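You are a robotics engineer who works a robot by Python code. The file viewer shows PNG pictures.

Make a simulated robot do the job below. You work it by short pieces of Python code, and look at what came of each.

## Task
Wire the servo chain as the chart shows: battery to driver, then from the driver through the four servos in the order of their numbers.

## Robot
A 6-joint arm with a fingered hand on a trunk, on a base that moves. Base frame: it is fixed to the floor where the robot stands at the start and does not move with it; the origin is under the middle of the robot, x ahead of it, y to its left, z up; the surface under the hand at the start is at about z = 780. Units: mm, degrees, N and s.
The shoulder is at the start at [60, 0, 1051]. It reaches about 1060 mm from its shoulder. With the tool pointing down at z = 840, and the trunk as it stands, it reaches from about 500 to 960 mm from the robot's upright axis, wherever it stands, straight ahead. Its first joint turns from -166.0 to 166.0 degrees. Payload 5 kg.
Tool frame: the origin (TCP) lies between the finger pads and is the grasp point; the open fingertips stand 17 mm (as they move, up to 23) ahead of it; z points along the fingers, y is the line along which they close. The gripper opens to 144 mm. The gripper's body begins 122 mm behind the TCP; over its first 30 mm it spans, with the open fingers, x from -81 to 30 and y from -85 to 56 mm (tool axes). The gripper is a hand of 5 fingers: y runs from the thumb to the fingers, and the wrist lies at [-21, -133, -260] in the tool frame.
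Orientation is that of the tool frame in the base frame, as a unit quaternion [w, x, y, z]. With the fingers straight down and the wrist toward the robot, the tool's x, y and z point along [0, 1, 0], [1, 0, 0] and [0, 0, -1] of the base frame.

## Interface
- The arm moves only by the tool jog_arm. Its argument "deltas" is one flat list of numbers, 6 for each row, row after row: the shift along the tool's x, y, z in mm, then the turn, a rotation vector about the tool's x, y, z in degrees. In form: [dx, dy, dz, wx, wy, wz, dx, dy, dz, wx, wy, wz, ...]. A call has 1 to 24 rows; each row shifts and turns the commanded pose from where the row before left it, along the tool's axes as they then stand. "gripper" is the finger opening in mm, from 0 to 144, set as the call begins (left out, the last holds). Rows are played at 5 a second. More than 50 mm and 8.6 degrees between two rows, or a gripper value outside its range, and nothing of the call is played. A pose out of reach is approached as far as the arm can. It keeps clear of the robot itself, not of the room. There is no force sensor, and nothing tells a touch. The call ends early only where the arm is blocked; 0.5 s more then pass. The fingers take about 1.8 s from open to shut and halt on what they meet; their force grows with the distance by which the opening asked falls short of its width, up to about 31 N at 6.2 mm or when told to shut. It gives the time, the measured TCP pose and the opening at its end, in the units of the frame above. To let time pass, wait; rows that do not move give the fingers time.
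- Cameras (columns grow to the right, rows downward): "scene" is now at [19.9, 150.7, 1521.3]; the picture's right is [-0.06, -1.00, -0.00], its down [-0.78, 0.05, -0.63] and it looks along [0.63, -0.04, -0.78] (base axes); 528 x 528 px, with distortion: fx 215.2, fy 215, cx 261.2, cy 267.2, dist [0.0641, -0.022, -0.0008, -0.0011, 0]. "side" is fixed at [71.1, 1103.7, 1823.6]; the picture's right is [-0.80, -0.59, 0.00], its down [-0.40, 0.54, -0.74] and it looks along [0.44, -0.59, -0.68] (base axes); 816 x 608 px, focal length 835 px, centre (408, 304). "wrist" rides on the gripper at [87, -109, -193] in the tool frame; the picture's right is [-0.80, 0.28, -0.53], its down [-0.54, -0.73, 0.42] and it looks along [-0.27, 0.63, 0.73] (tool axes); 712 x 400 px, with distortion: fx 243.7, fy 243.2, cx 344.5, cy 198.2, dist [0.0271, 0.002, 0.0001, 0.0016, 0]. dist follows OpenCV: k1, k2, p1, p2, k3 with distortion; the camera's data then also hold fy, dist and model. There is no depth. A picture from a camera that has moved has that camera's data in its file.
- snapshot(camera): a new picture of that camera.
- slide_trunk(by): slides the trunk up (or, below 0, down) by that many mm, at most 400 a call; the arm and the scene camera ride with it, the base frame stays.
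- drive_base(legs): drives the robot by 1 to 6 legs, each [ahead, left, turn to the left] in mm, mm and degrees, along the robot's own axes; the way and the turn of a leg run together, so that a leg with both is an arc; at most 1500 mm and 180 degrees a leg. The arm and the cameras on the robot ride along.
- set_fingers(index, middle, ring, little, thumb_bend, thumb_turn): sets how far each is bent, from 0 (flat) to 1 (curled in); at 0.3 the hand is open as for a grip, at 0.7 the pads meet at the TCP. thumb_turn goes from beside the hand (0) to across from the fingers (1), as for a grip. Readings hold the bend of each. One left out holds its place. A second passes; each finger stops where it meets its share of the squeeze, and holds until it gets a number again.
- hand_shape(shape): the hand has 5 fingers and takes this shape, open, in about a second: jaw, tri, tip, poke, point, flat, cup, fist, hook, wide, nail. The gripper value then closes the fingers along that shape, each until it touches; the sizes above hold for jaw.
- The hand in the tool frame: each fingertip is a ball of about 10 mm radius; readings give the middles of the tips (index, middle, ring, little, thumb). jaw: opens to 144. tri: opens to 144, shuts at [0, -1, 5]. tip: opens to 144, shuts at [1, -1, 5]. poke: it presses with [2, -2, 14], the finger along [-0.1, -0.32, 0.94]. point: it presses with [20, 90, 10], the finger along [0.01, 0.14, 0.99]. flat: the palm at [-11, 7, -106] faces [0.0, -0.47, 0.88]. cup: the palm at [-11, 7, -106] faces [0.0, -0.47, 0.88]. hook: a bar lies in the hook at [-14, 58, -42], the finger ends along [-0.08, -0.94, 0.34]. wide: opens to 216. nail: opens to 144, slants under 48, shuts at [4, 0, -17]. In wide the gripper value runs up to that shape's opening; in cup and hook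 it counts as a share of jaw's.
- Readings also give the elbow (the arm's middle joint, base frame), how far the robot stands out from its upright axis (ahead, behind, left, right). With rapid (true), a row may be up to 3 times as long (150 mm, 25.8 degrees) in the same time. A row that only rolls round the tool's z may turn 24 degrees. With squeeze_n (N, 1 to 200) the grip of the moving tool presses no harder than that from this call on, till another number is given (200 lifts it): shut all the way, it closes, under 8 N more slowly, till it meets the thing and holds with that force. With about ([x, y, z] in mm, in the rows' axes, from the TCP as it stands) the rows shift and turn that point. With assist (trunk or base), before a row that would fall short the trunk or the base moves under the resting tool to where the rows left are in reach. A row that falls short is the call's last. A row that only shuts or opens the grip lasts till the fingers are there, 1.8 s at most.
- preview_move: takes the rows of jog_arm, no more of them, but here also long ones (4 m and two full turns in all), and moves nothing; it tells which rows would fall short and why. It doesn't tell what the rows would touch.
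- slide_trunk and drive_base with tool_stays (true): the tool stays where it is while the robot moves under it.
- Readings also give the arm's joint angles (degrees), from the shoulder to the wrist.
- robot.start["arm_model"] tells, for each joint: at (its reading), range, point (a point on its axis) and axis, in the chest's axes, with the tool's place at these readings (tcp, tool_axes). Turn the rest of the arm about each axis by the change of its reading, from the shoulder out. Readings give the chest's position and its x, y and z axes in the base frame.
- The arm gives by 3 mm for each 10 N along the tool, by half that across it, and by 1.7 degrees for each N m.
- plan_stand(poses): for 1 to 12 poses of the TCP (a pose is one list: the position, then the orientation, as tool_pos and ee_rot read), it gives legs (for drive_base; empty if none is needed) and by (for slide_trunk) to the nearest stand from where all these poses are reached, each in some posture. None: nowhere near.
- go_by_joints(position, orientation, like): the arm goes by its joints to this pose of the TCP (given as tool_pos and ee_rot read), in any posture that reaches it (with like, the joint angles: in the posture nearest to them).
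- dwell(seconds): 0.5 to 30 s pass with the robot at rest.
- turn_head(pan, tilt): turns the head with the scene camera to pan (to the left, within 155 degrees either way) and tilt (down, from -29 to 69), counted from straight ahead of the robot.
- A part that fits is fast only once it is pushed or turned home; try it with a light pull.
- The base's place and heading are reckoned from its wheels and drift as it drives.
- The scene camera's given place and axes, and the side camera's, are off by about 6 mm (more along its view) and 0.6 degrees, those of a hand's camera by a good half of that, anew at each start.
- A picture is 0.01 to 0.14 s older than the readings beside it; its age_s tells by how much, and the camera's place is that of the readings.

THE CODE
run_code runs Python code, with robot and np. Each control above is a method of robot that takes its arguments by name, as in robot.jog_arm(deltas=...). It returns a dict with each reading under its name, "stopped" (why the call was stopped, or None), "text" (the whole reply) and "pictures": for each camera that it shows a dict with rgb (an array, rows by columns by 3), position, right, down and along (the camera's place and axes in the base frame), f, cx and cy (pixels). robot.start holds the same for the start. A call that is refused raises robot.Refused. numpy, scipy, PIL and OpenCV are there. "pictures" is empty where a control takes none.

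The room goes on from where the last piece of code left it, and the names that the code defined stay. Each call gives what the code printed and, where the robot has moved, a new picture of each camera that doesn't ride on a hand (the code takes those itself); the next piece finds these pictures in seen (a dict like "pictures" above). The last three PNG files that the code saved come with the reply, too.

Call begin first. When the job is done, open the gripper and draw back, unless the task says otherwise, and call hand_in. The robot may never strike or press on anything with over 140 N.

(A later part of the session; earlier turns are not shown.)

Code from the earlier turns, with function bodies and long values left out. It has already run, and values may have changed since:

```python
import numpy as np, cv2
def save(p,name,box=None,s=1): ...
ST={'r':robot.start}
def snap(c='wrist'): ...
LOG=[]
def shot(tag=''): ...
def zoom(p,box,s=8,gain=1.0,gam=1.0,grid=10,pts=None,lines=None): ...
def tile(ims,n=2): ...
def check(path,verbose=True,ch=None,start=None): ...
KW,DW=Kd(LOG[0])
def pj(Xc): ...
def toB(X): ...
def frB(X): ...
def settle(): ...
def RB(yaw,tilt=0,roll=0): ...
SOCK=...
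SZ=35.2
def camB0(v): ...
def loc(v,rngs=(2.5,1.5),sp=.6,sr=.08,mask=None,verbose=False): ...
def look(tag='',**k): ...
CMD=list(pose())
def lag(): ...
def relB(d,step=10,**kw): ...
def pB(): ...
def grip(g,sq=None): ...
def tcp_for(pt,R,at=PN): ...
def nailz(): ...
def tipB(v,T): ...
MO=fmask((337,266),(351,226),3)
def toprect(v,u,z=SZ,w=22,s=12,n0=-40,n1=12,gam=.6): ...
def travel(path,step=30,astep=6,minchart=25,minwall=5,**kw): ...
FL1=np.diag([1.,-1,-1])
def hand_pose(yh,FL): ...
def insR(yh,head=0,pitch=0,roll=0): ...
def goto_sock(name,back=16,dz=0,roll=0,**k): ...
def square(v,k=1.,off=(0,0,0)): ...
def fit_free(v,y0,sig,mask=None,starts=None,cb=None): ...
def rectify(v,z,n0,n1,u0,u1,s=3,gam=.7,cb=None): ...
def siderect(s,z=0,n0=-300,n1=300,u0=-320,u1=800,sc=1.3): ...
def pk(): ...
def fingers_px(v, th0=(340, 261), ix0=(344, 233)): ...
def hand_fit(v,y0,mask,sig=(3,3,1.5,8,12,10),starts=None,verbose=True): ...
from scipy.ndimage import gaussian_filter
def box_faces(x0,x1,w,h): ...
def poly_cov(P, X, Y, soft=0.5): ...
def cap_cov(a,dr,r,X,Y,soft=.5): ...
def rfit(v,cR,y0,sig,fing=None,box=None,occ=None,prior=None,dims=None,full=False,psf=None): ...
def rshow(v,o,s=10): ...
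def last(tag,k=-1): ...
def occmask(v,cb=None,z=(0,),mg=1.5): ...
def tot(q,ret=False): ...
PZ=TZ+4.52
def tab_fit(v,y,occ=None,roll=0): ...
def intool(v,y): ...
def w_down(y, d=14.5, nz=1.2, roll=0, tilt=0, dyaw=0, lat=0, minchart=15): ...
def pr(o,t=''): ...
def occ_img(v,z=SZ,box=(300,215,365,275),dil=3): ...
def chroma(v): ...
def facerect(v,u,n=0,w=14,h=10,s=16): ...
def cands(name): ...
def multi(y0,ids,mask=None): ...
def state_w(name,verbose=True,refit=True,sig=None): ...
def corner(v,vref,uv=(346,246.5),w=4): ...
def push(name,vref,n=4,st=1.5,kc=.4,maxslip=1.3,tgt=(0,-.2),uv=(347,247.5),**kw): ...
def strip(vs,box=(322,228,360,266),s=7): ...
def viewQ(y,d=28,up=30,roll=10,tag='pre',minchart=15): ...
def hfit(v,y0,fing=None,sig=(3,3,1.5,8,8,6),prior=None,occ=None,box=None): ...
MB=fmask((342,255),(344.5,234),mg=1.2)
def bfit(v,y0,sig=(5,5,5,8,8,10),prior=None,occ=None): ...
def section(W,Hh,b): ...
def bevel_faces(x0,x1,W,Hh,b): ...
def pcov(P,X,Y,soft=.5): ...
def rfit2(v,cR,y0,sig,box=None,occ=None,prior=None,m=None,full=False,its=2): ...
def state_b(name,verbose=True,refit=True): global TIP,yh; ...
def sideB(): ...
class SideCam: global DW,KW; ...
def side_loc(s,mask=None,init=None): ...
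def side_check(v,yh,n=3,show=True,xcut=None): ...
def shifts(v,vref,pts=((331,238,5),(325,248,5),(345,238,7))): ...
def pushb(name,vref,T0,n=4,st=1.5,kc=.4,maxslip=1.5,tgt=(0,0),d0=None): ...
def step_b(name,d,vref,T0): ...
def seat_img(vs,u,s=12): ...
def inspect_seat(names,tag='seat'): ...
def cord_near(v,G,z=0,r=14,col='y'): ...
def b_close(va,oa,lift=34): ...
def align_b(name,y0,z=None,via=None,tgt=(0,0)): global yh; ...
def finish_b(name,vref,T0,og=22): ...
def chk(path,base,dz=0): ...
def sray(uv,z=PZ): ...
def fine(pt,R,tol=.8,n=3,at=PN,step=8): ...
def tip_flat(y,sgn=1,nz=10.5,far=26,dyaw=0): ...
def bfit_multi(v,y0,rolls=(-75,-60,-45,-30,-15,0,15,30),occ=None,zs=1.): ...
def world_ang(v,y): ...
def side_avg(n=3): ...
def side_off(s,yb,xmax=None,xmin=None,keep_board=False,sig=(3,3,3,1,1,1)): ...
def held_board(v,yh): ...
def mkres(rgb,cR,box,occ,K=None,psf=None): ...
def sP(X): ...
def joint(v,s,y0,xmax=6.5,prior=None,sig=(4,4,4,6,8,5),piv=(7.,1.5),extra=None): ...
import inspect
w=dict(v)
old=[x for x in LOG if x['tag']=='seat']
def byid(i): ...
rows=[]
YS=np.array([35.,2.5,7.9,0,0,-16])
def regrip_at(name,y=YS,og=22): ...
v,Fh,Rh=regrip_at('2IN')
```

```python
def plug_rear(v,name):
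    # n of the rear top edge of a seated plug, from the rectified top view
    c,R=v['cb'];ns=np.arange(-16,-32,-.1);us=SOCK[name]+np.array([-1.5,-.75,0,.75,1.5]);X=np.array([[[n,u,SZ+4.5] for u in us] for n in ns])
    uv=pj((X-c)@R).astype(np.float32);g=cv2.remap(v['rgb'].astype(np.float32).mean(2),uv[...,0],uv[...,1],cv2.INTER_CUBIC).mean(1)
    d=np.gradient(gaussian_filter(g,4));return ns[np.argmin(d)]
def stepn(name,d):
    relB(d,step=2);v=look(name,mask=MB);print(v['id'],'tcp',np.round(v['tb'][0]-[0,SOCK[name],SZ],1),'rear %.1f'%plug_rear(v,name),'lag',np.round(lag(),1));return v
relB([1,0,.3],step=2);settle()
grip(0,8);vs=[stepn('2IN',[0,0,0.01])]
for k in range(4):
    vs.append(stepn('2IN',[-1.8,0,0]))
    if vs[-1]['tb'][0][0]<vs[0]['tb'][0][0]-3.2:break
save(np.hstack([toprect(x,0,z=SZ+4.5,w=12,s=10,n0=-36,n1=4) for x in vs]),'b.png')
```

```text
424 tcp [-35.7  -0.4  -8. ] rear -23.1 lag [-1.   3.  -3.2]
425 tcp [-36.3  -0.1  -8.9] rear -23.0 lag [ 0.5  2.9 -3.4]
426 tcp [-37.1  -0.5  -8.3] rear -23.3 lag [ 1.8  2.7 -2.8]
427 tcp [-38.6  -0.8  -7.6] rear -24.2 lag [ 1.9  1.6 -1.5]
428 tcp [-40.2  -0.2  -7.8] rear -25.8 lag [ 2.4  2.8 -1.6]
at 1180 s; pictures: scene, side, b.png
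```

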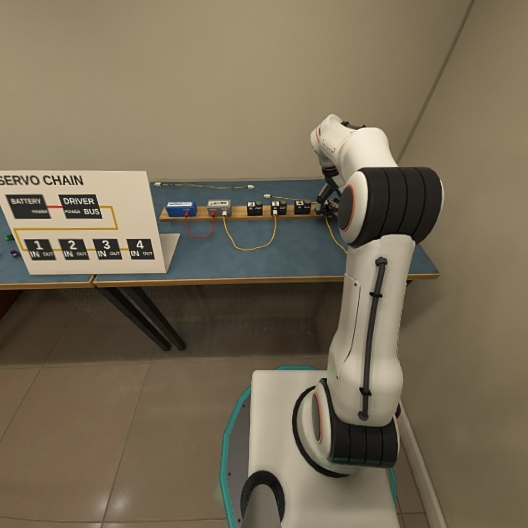

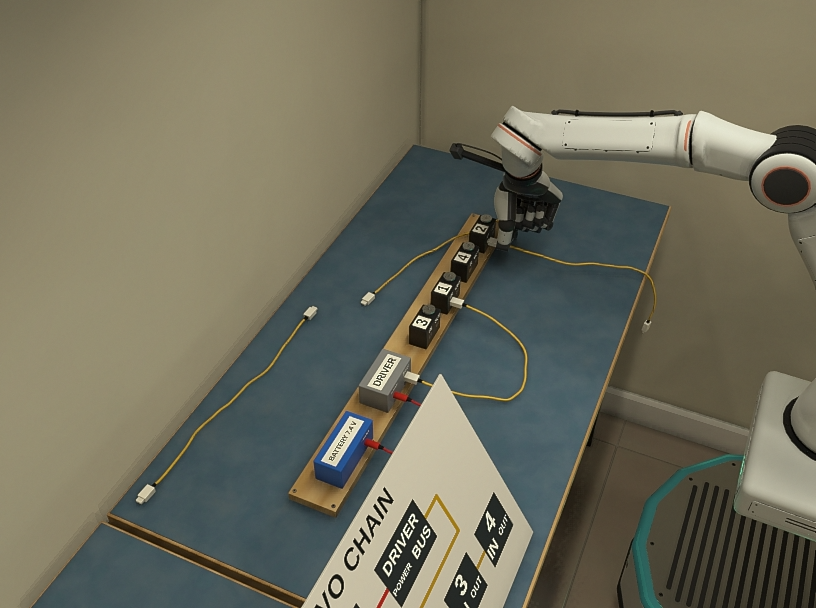

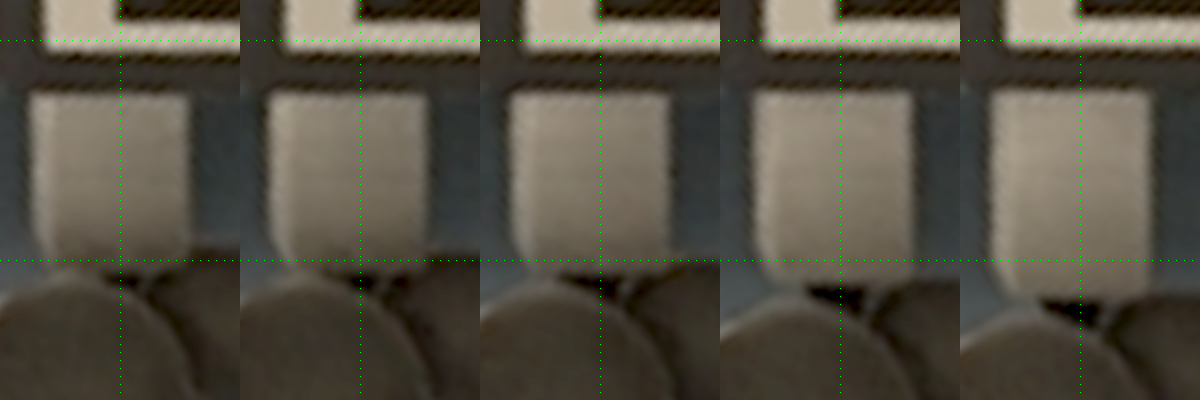

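```python
for a,b,nm in [(294,311,'1IN'),(336,353,'BUS'),(402,419,'2IN')]:
    print(nm)
    for i in range(a,b):
        x=byid(i);print('  ',i,'tcp %.1f'%x['tb'][0][0],'read %.1f'%toB(x['tool'][0])[0],'rear %.1f'%plug_rear(x,nm))
print(byid(305)['read'].keys())
```

```text
1IN
   294 tcp -42.5 read -41.9 rear -28.7
   295 tcp -41.9 read -41.1 rear -28.4
   296 tcp -40.6 read -39.8 rear -27.2
   297 tcp -39.0 read -38.8 rear -26.2
   298 tcp -36.8 read -36.6 rear -24.1
   299 tcp -35.5 read -36.0 rear -23.0
   300 tcp -34.6 read -33.8 rear -22.9
   301 tcp -34.1 read -33.7 rear -22.9
   302 tcp -33.6 read -32.9 rear -22.8
   303 tcp -33.8 read -33.2 rear -22.9
   304 tcp -34.5 read -33.2 rear -23.0
   305 tcp -36.3 read -36.8 rear -23.2
   306 tcp -38.0 read -36.4 rear -23.0
   307 tcp -37.3 read -37.8 rear -23.8
   308 tcp -36.0 read -35.7 rear -22.8
   309 tcp -35.6 read -35.3 rear -22.8
   310 tcp -34.4 read -33.2 rear -22.8
BUS
   336 tcp -41.1 read -40.7 rear -28.3
   337 tcp -39.4 read -39.2 rear -26.6
   338 tcp -38.6 read -38.5 rear -26.4
   339 tcp -36.2 read -34.4 rear -24.0
   340 tcp -35.1 read -34.5 rear -23.1
   341 tcp -34.6 read -34.0 rear -23.1
   342 tcp -34.1 read -32.5 rear -23.0
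   343 tcp -33.5 read -32.0 rear -23.1
   344 tcp -33.9 read -32.8 rear -23.1
   345 tcp -34.6 read -33.5 rear -23.0
   346 tcp -35.7 read -35.5 rear -23.1
   347 tcp -36.8 read -35.9 rear -23.2
   348 tcp -36.6 read -36.4 rear -23.3
   349 tcp -35.6 read -35.2 rear -23.3
   350 tcp -34.5 read -32.5 rear -23.1
   351 tcp -33.6 read -32.6 rear -23.1
   352 tcp -36.1 read -34.9 rear -23.3
2IN
   402 tcp -40.4 read -39.8 rear -28.7
   403 tcp -38.9 read -39.1 rear -27.5
   404 tcp -38.0 read -37.4 rear -27.0
   405 tcp -35.8 read -36.0 rear -25.1
   406 tcp -34.6 read -34.2 rear -23.9
   407 tcp -33.7 read -32.6 rear -23.0
   408 tcp -32.9 read -31.6 rear -20.0
   409 tcp -32.9 read -31.6 rear -23.1
   410 tcp -33.9 read -32.8 rear -23.2
   411 tcp -35.3 read -35.0 rear -23.8
   412 tcp -37.7 read -37.0 rear -25.8
   413 tcp -37.6 read -36.5 rear -25.7
   414 tcp -36.7 read -35.8 rear -25.5
   415 tcp -35.5 read -35.0 rear -25.2
   416 tcp -33.7 read -33.3 rear -23.3
   417 tcp -32.9 read -33.1 rear -23.0
   418 tcp -35.7 read -34.8 rear -23.5
dict_keys(['stopped', 't', 'tool_pos', 'ee_rot', 'finger_gap', 'shape', 'bend', 'fingertips', 'joint angles', 'elbow', 'trunk travel left (down, up)', 'robot x, y, heading', 'stands out', 'chest position', 'chest axes', 'head pan, tilt'])
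at 1180 s; pictures: none, as the robot has not moved
```

```python
vs=[]
for k in range(9):
    vs.append(stepn('2IN',[2,0,0]))
    if lag()[0]<-5.3:break
robot.dwell(seconds=.5)
t0=vs[-1]['tb'][0][0]
for k in range(5):
    vs.append(stepn('2IN',[-1.8,0,0]))
    if lag()[0]>1.2:break
for k in range(5):
    vs.append(stepn('2IN',[2,0,0]))
    if lag()[0]<-4.5:break
relB([-3,0,0],step=2);settle();grip(22);relB([-4,0,25],step=5);settle();v=look('2IN',mask=MO);print(plug_rear(v,'2IN'))
save(np.hstack([toprect(x,0,z=SZ+4.5,w=9,s=6,n0=-36,n1=4) for x in vs+[v]]),'b.png')
```

```text
429 tcp [-40.2   0.2  -7.5] rear -25.7 lag [ 0.3  3.2 -1.1]
430 tcp [-39.1   0.6  -8.2] rear -25.4 lag [-0.6  3.8 -3.4]
431 tcp [-37.8  -0.7  -9. ] rear -25.0 lag [-1.2  2.2 -3.3]
432 tcp [-36.1  -0.6  -8.5] rear -23.9 lag [-1.2  3.6 -2.2]
433 tcp [-34.9   0.4  -8.5] rear -22.7 lag [-2.6  4.  -2.9]
434 tcp [-33.7  -0.6  -8.4] rear -22.6 lag [-3.4  2.8 -4.3]
435 tcp [-33.2  -0.3  -8.5] rear -22.6 lag [-4.9  3.1 -4.4]
436 tcp [-32.9  -0.2  -8.5] rear -22.4 lag [-6.8  2.5 -4. ]
437 tcp [-32.9  -0.3  -8. ] rear -22.6 lag [-5.1  2.3 -3.6]
438 tcp [-33.2  -0.4  -7.7] rear -22.7 lag [-2.5  3.  -1.6]
439 tcp [-33.5  -0.3  -8. ] rear -22.7 lag [-0.9  3.  -1.9]
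440 tcp [-33.7  -0.3  -8. ] rear -22.7 lag [ 0.6  3.1 -2.1]
441 tcp [-34.7  -0.2  -8.3] rear -22.8 lag [ 0.2  1.8 -1.9]
442 tcp [-34.4  -0.2  -8.3] rear -22.8 lag [-1.5  1.9 -1.9]
443 tcp [-34.1  -0.3  -8.2] rear -22.8 lag [-3.2  1.8 -1.8]
444 tcp [-33.3  -0.5  -7.7] rear -22.8 lag [-4.4  2.3 -1.5]
445 tcp [-32.7  -0.2  -7.9] rear -19.1 lag [-5.8  2.5 -1.4]
-23.1000000000001
at 1204 s; pictures: scene, side, b.png
```

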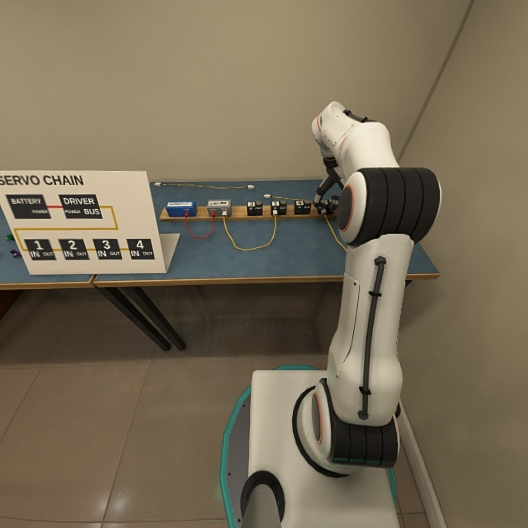

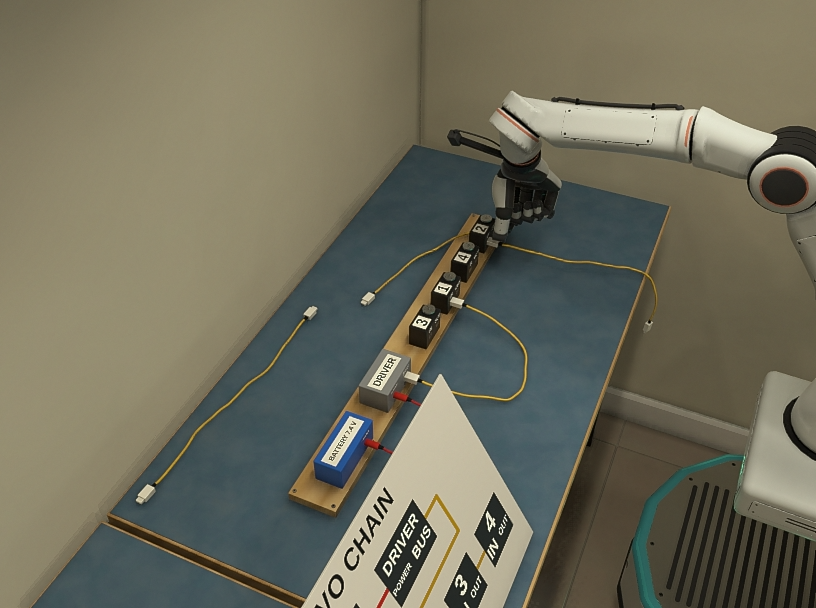

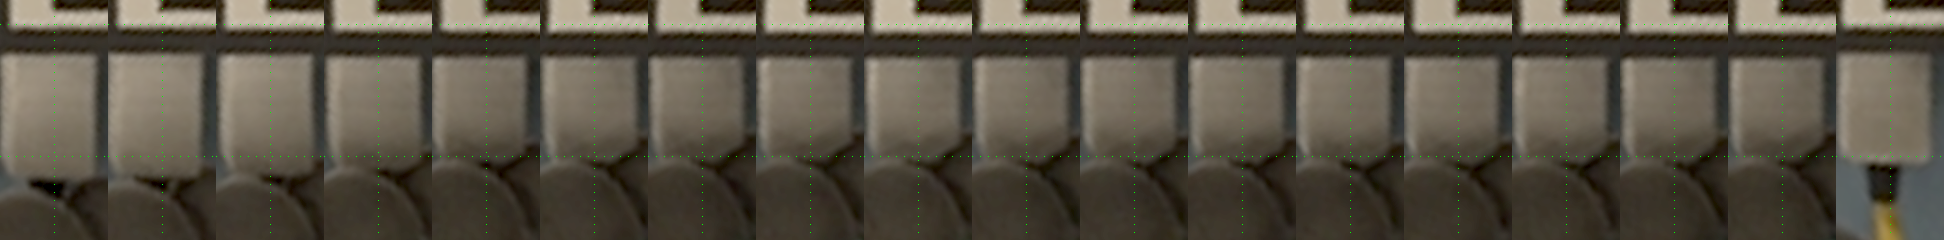

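```python
q=pB()
travel([((q[0]-10,q[1],100),CMD[1]),((-240,-60,100),RB(-70,0,10))],step=20)
v=look('cord',mask=MO,verbose=True)
save(rectify(v,0,-330,60,-220,260,2),'b.png');save(v,'c.png',s=2)
```

```text
at [-240.15  -57.7    97.97] lag [-0.15  2.3  -2.03] q [ 11.4  -7.6 113.  -45.6  72.6  46.3]
loc 529 med 0.14 [0.08, -0.35, 0.32, -0.04, 0.07, -0.03] tcp [-240.15, -58.94, 98.09]
at 1209 s; pictures: scene, side, b.png, c.png
```

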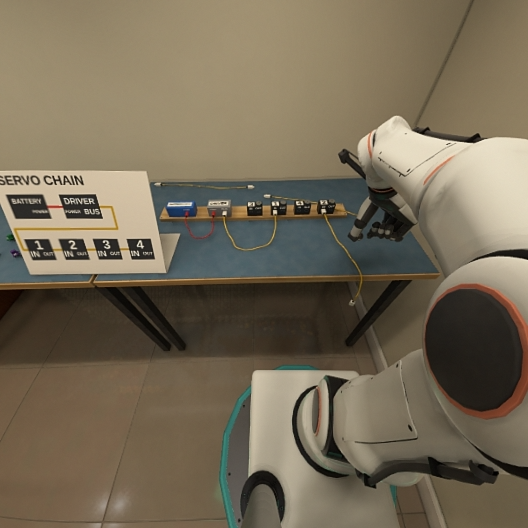

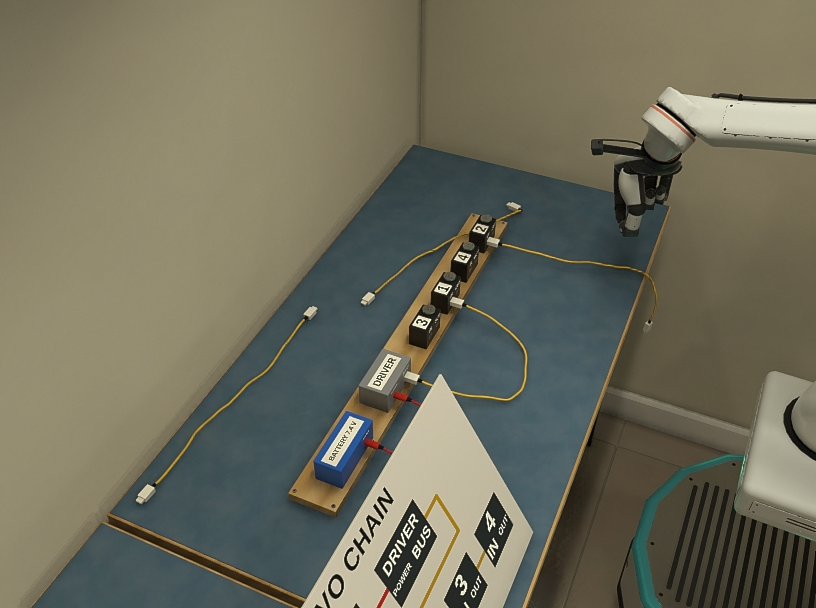

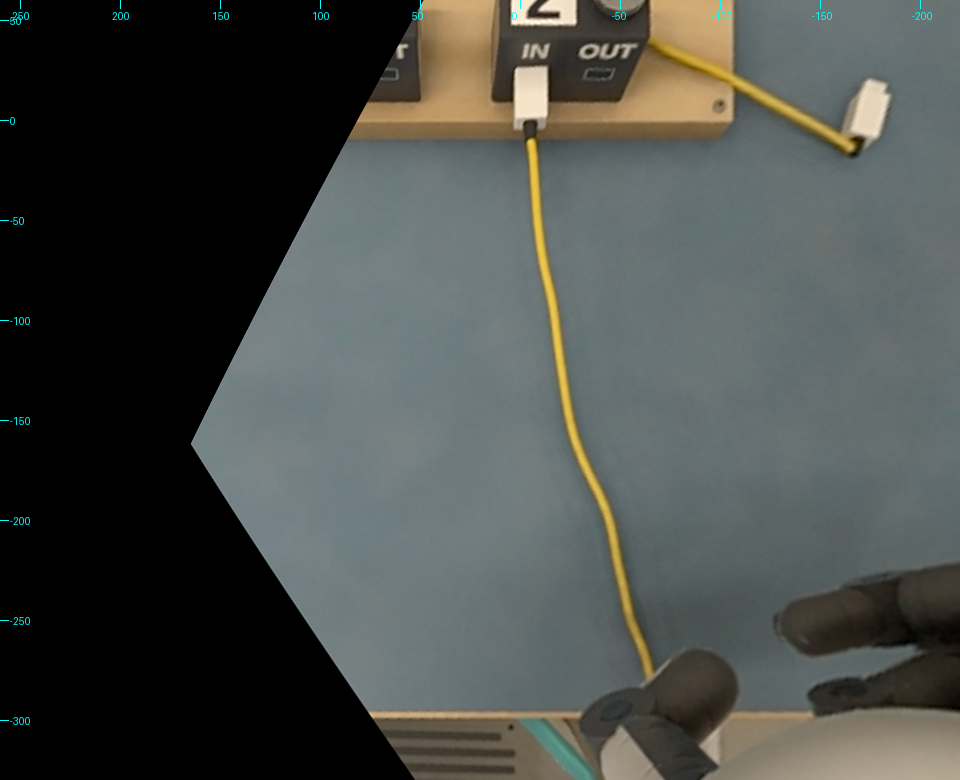

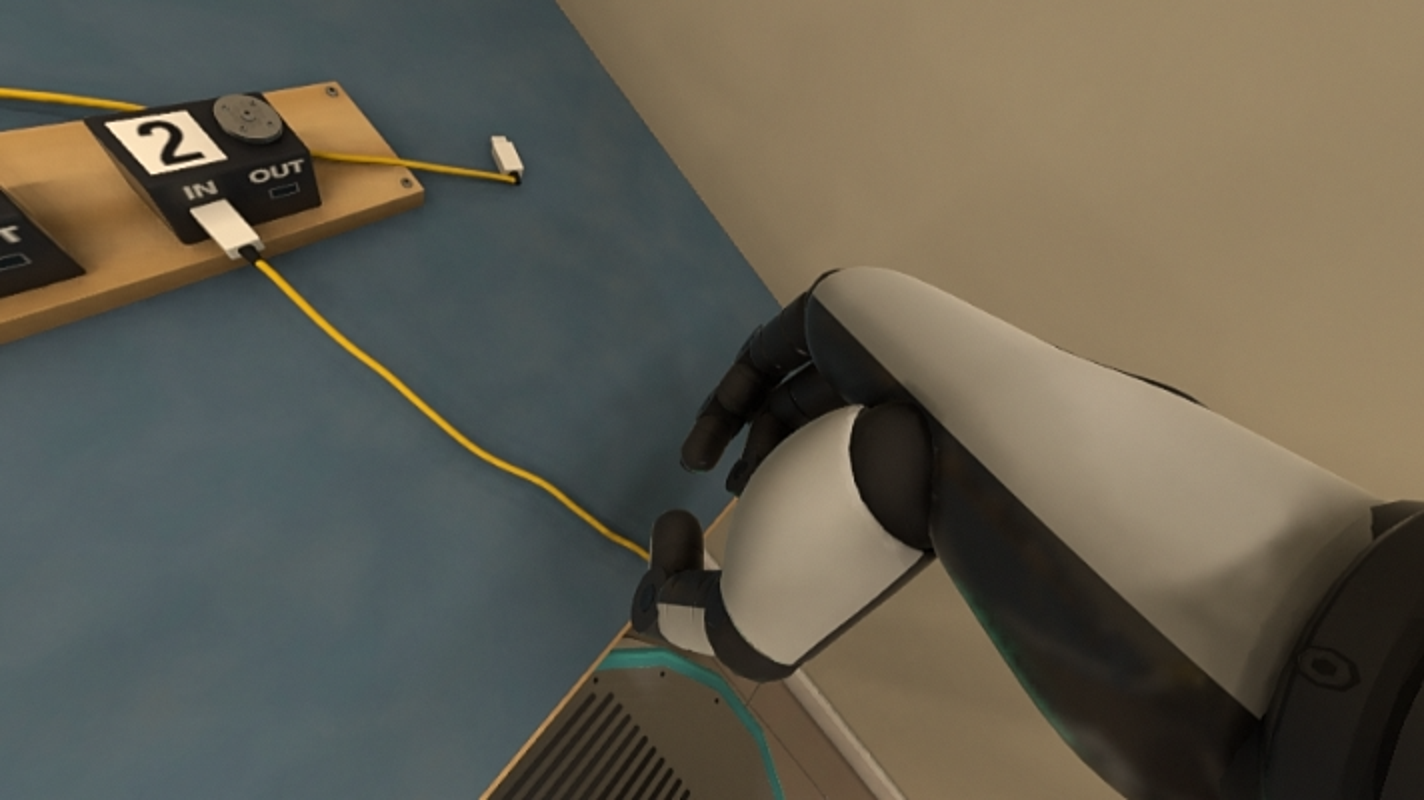

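```python
def cord_pinch(G,yaw,og=22,z=0):
    grip(og,8);R=RB(yaw,0,0);q=pB()
    travel([((q[0],q[1],max(q[2],60)),CMD[1]),(tcp_for([G[0],G[1],55],R),R),(tcp_for([G[0],G[1],14],R),R)],step=15,astep=5)
    v=shot('cord');P,h,k=cord_near(v,np.array(G,float),z=z);print('cord',P,h,k)
    dy=(h-90-yaw+90)%180-90;R=RB(yaw+np.clip(dy,-15,15),0,0)
    fine([P[0],P[1],4],R,tol=.8,n=3);v=shot('cord');P,h,k=cord_near(v,P,z=z);print('cord',P,h,k)
    e=nailz()-P;relB([-e[0],-e[1],-3],step=2);settle();l0=lag()[2]
    for i in range(5):
        z0=nailz()[2];relB([0,0,-2],step=2);settle()
        if lag()[2]>max(l0+2.5,1.5) :break
    va=shot('cord a');print('down',nailz(),lag());grip(0,8);vb=shot('cord b');relB([0,0,14],step=4);settle();vc=shot('cord c');print(ST['r']['finger_gap'],nailz())
    return tile([zoom(x,(280,190,400,310),4,gam=.6) for x in (va,vb,vc)],3)
save(cord_pinch([-268,-62],-70),'b.png')
```

```text
at [-271.63  -61.39    3.87] lag [-0.32  2.35 -4.13] q [  6.7 -10.5 132.2 -59.4  56.6  73.7]
cord [-266.87  -66.17    0.  ] 15.126034907705161 88
cord [-266.62  -66.81    0.  ] 21.479616223872227 61
down [-267.63  -67.82    0.37] [0.11 0.14 4.17]
0.0 [-266.94  -66.23    8.56]
at 1225 s; pictures: scene, side, b.png
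```

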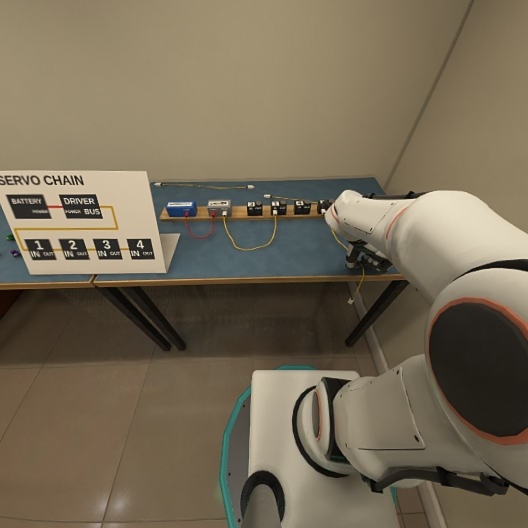

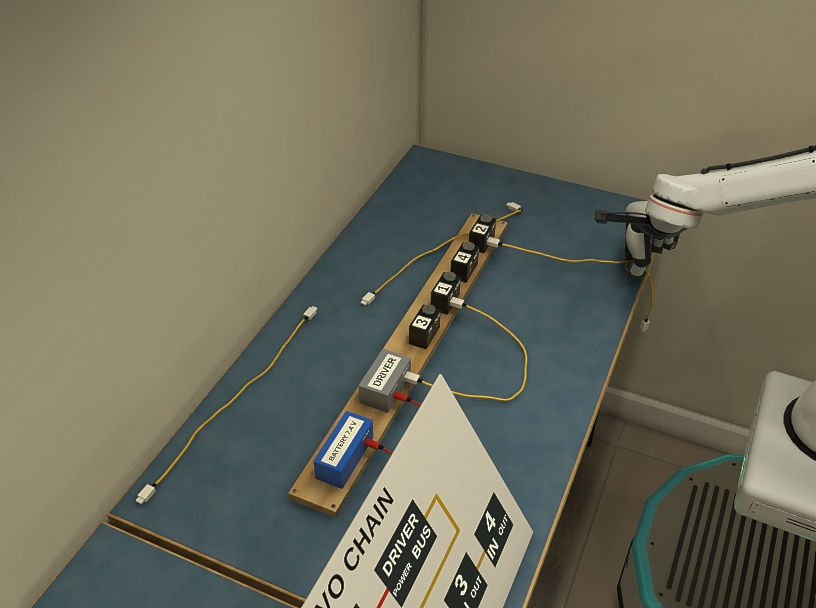

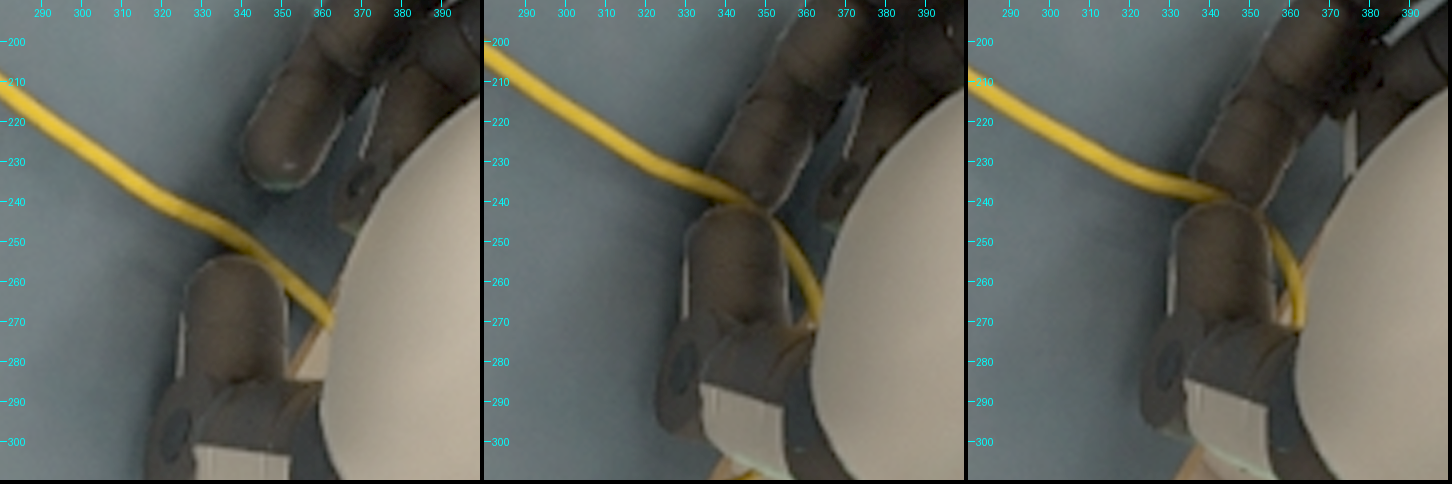

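```python
R=RB(-72,0,0)
path=[(tcp_for(p,R),R) for p in [(-255,-60,45),(-238,-45,105),(-208,-25,160),(-165,0,208)]]
travel(path,step=10)
robot.dwell(seconds=1.5)
v=shot('lift');s=snap('side');save(v,'c.png',s=1.5);save(zoom(s,(430,60,730,360),3,grid=50),'b.png')
```

```text
at [-167.14    0.81  198.87] lag [ 1.22  2.43 -3.13] q [ -3.7  -0.1  93.6 -64.1  93.2  51.4]
at 1233 s; pictures: scene, side, c.png, b.png
```

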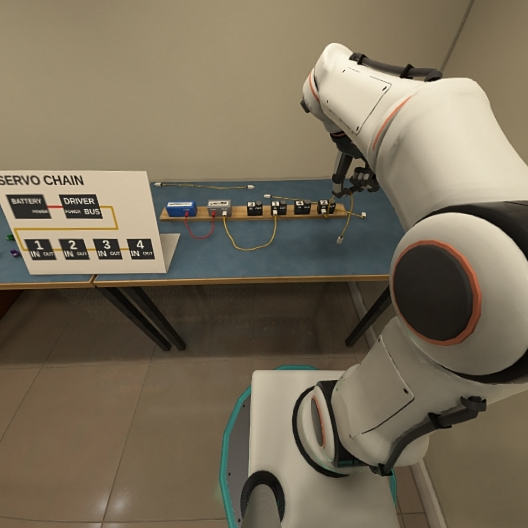

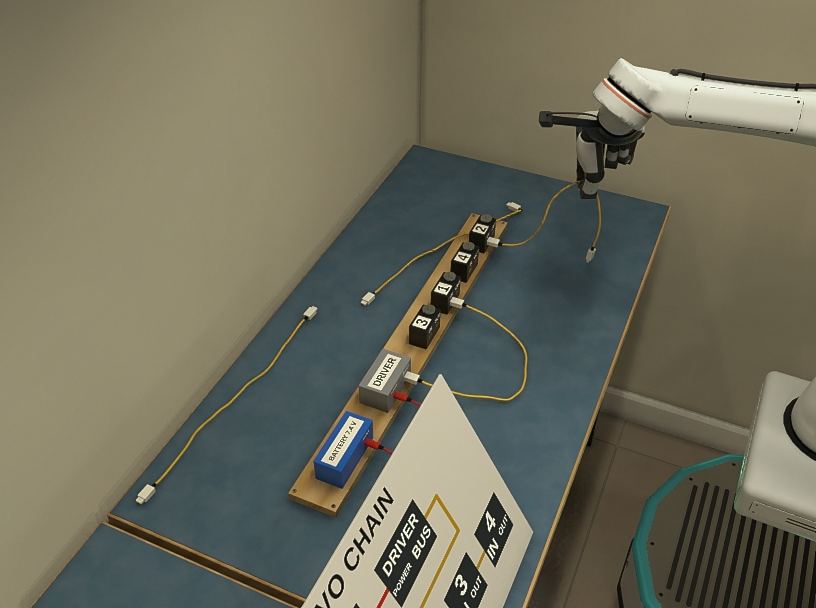

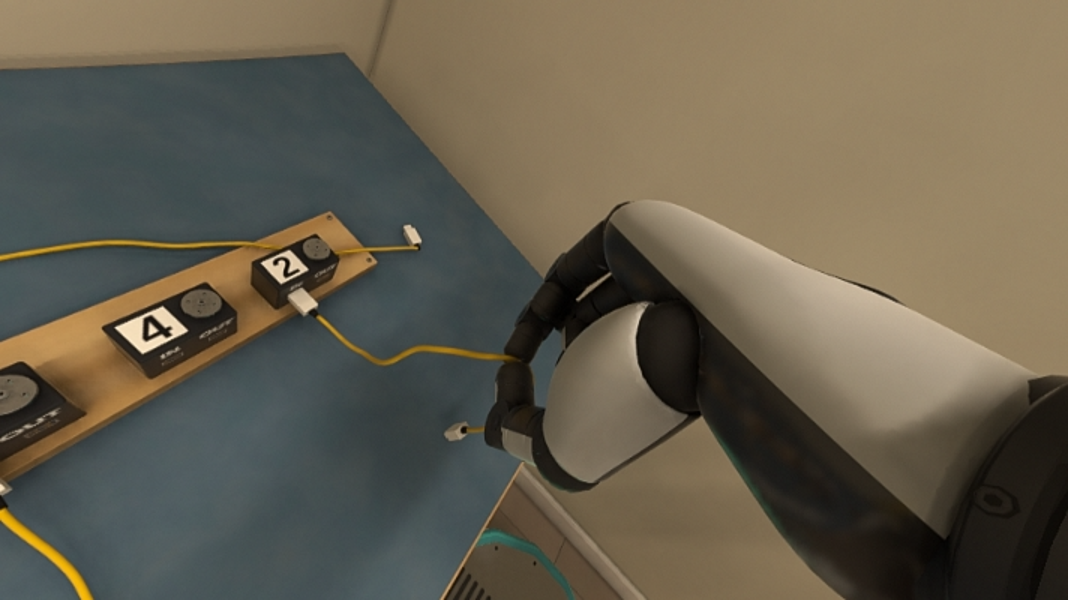

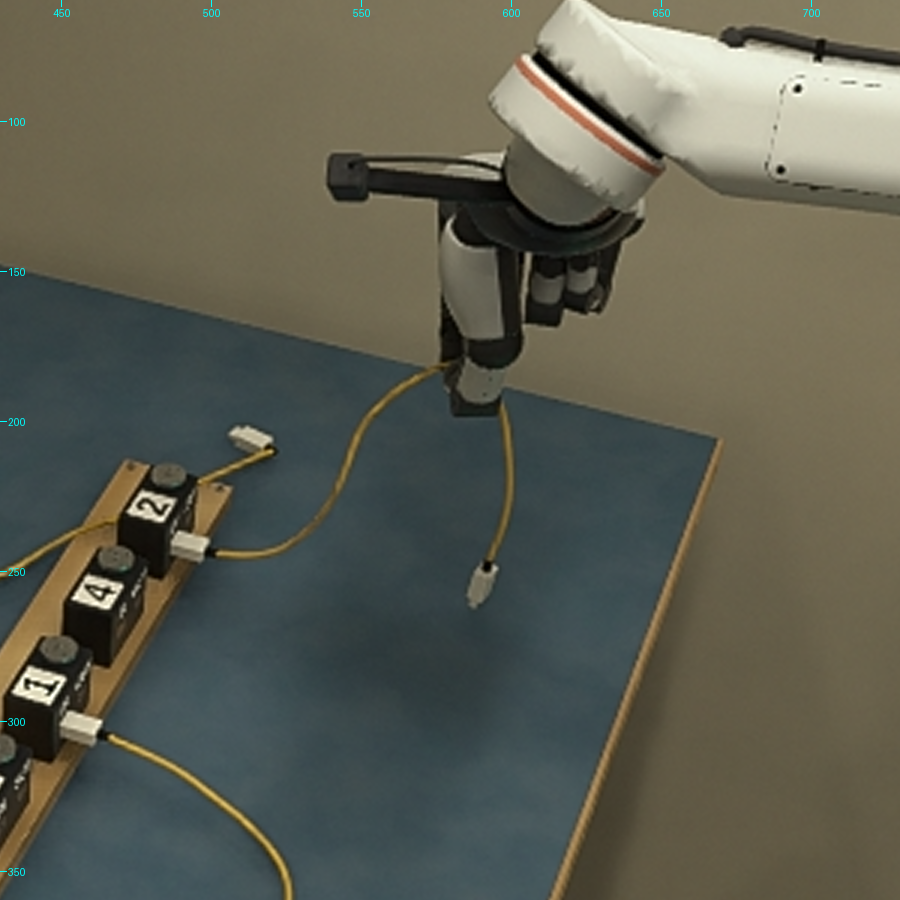

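```python
def tri2(uvw,uvs,v):
    c,R=camB0(v);n=cv2.undistortPoints(np.array([[uvw]],float),KW,DW)[0,0];d1=R@np.r_[n,1];d1/=np.linalg.norm(d1)
    p0=sray(uvs,0);p1=sray(uvs,100);d2=p1-p0;d2/=np.linalg.norm(d2)
    t=np.linalg.lstsq(np.c_[d1,-d2],p0-c,rcond=None)[0];a,b=c+d1*t[0],p0+d2*t[1];return np.round((a+b)/2,1),round(np.linalg.norm(a-b),1)
print(tri2((297,290),(588,261),v),tri2((310,286),(592,248),v))
for yaw in (-110,-140,-160):
    R=RB(yaw,0,0);check([(frB(tcp_for((-140,60,205),R)),R),(frB(tcp_for((-190,-60,10),R)),R)])
```

```text
(array([-194.9,   -6.9,   44.5]), np.float64(1.9)) (array([-197.8,  -11.3,   73.9]), np.float64(0.4))
[554.27  15.48 979.13] q [-10.67  19.89  68.86 -86.29 138.36  60.58] ikerr 0.0 dq 10 {'chart': (359, 40), 'wallR': (341, 3), 'wallB': (286, 18)}
[ 531.8  -112.57  784.13] q [  1.83  15.11 103.04 -63.59  91.92  92.58] ikerr 0.0 dq 8 {'chart': (361, 40), 'wallR': (266, 3), 'wallB': (292, 18)}
[554.76  17.35 979.13] q [ -7.39  25.84  60.48 -98.3  164.    63.69] ikerr 20.0 dq 13 {'chart': (380, 40), 'wallR': (336, 3), 'wallB': (275, 18)}
[ 532.29 -110.7   784.13] q [  4.33  25.09  88.97 -63.28 114.18 101.32] ikerr 8.2 dq 12 {'chart': (391, 39), 'wallR': (282, 3), 'wallB': (275, 18)}
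[555.58  18.34 979.13] q [ -4.22  25.34  60.98 -88.16 164.    83.15] ikerr 41.1 dq 12 {'chart': (388, 40), 'wallR': (334, 3), 'wallB': (276, 18)}
[ 533.12 -109.7   784.13] q [  7.36  30.7   80.5  -62.37 127.09 107.5 ] ikerr 29.7 dq 11 {'chart': (420, 39), 'wallR': (270, 18), 'wallB': (285, 40)}
at 1233 s; pictures: none, as the robot has not moved
```

```python
R=RB(-100,0,0)
travel([(tcp_for((-135,100,190),R),R),(tcp_for((-135,100,168),R),R)],step=8,astep=3)
robot.dwell(seconds=1.5);s0=snap('side')
path=[]
for th in (12,25,40,55,70,82):
    hh=168*np.sin(np.radians(th));p=np.array([-135-.42*hh,100-.91*hh,max(158*np.cos(np.radians(th)),10)]);path.append((tcp_for(p,R),R))
travel(path[:3],step=8);s1=snap('side')
travel(path[3:],step=8);s2=snap('side')
save(tile([zoom(x,(430,160,680,360),2.5,grid=50) for x in (s0,s1,s2)],3),'b.png');v=shot('lay');save(v,'c.png',s=1.5)
```

```text
at [-137.34  102.86  159.37] lag [ 1.39  2.71 -2.63] q [-15.2  17.8  77.1 -77.1 124.1  68.6]
at [-184.69    3.01  114.97] lag [-0.6   1.13 -0.07] q [ -5.5   8.3  95.9 -69.  105.2  76.2]
at [-210.01  -49.     12.77] lag [-1.41  2.24 -3.22] q [  0.6   8.7 110.  -63.7  85.3  89. ]
at 1248 s; pictures: scene, side, b.png, c.png
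```

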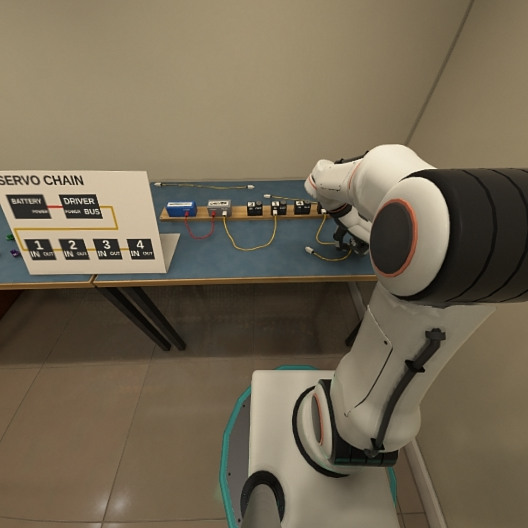

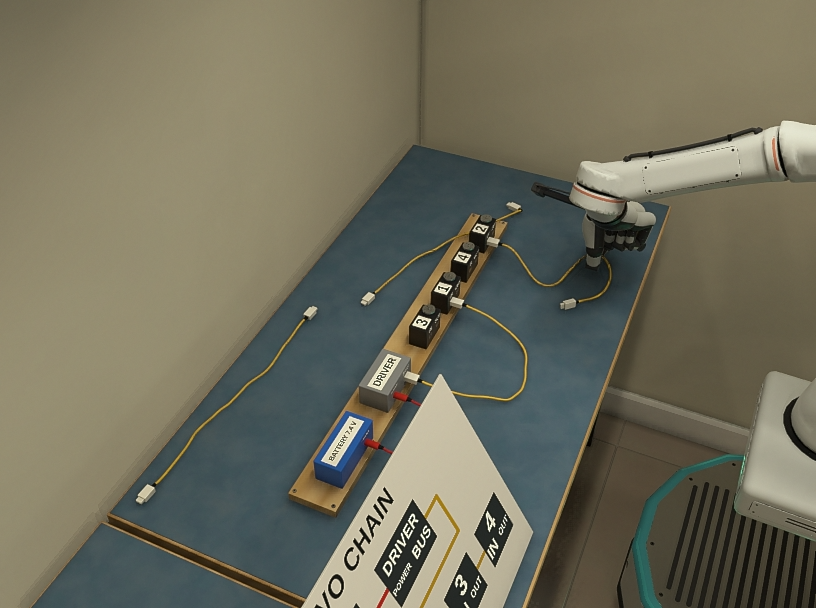

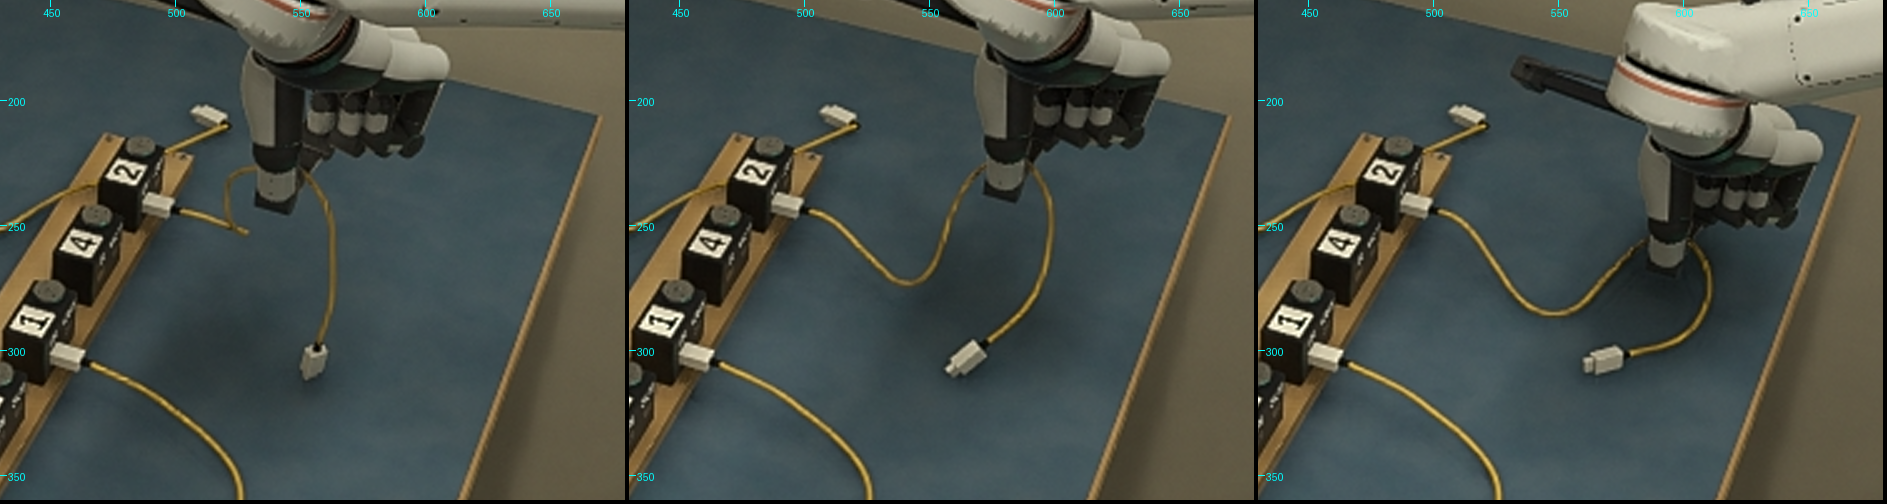

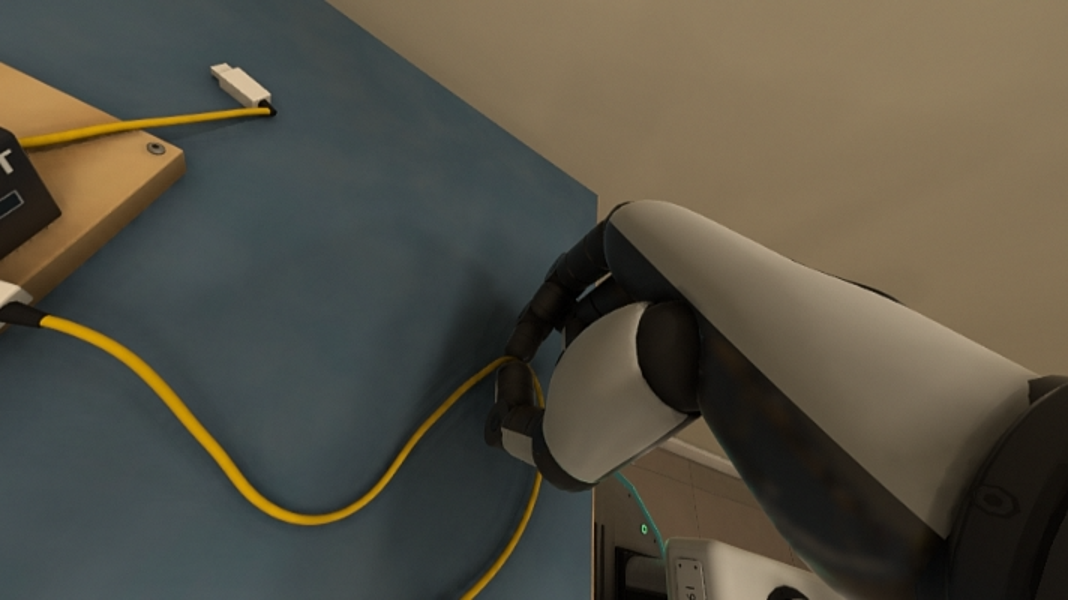

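```python
relB([0,0,-12],step=3);settle();print(nailz());grip(26,8);relB([0,0,60],step=8);settle();robot.dwell(seconds=1)
s=snap('side');save(siderect(s,2,-310,100,-220,420,2),'b.png')
```

```text
[-206.36  -49.52    7.86]
at 1255 s; pictures: scene, side, b.png
```

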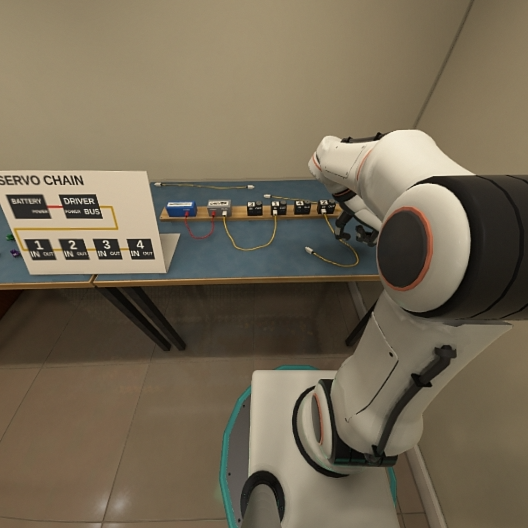

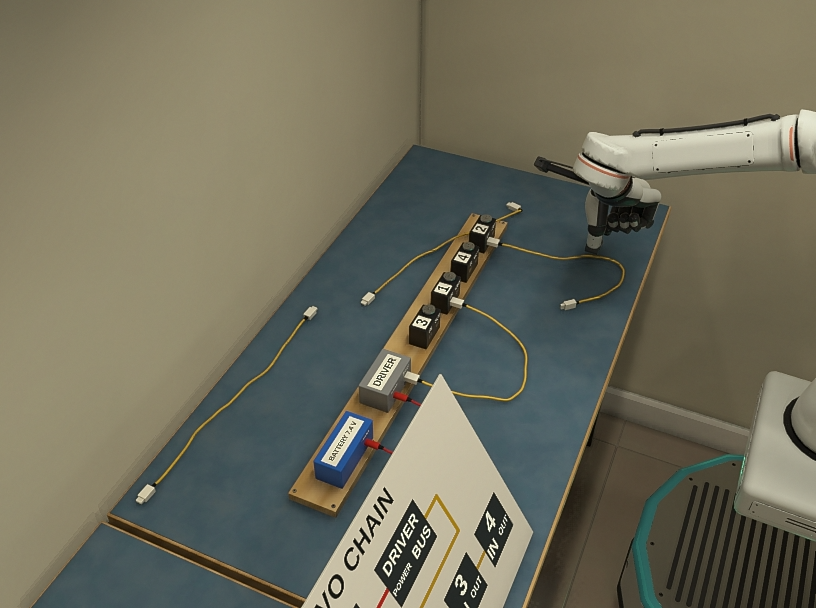

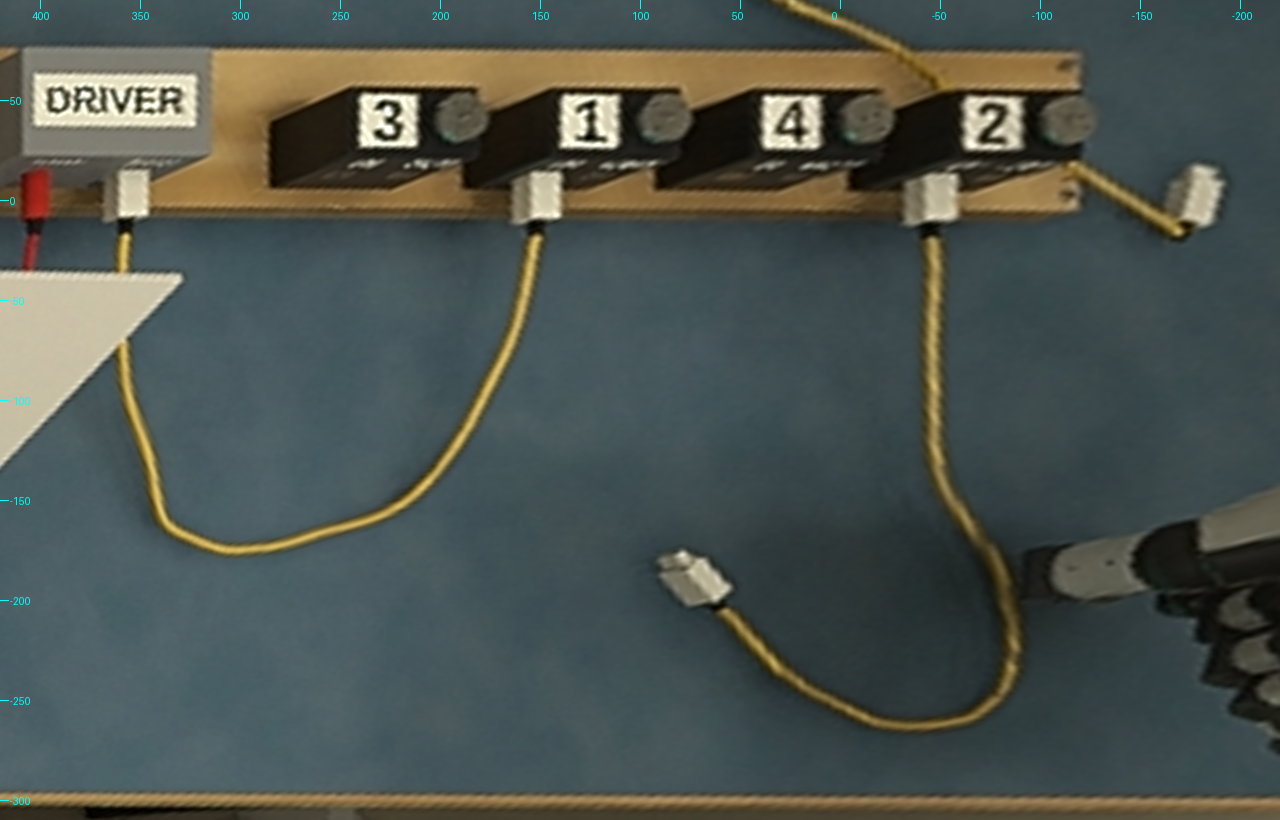

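```python
grip(24,8)
v,o=viewQ(np.r_[-182,79,PZ,40,0,0],roll=10)
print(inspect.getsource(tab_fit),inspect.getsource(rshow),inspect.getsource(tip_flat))
save(zoom(v,(260,190,380,310),7,gam=.6),'b.png')
```

```text
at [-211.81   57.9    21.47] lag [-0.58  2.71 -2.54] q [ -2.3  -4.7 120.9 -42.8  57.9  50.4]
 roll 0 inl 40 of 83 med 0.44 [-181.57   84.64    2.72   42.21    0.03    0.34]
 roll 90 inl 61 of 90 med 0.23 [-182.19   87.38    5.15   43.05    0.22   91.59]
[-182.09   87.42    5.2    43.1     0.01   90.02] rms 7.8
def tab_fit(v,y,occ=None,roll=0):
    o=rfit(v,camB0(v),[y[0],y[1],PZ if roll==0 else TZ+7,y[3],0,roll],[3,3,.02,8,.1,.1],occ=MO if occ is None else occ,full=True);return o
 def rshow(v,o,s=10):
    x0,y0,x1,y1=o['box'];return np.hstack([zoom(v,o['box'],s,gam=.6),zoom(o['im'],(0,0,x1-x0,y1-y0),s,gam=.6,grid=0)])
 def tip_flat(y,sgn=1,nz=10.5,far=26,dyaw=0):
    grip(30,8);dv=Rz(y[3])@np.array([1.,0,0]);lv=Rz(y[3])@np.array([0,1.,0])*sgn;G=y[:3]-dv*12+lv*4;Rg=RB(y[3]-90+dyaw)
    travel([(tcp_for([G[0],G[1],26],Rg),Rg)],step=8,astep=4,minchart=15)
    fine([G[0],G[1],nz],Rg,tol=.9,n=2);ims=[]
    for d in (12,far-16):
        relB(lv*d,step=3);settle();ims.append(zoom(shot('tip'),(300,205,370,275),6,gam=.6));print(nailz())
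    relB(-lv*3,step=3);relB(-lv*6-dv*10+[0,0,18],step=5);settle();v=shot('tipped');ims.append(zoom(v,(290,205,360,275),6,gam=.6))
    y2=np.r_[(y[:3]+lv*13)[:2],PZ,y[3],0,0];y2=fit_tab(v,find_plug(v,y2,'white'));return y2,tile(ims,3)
at 1260 s; pictures: scene, side, b.png
```

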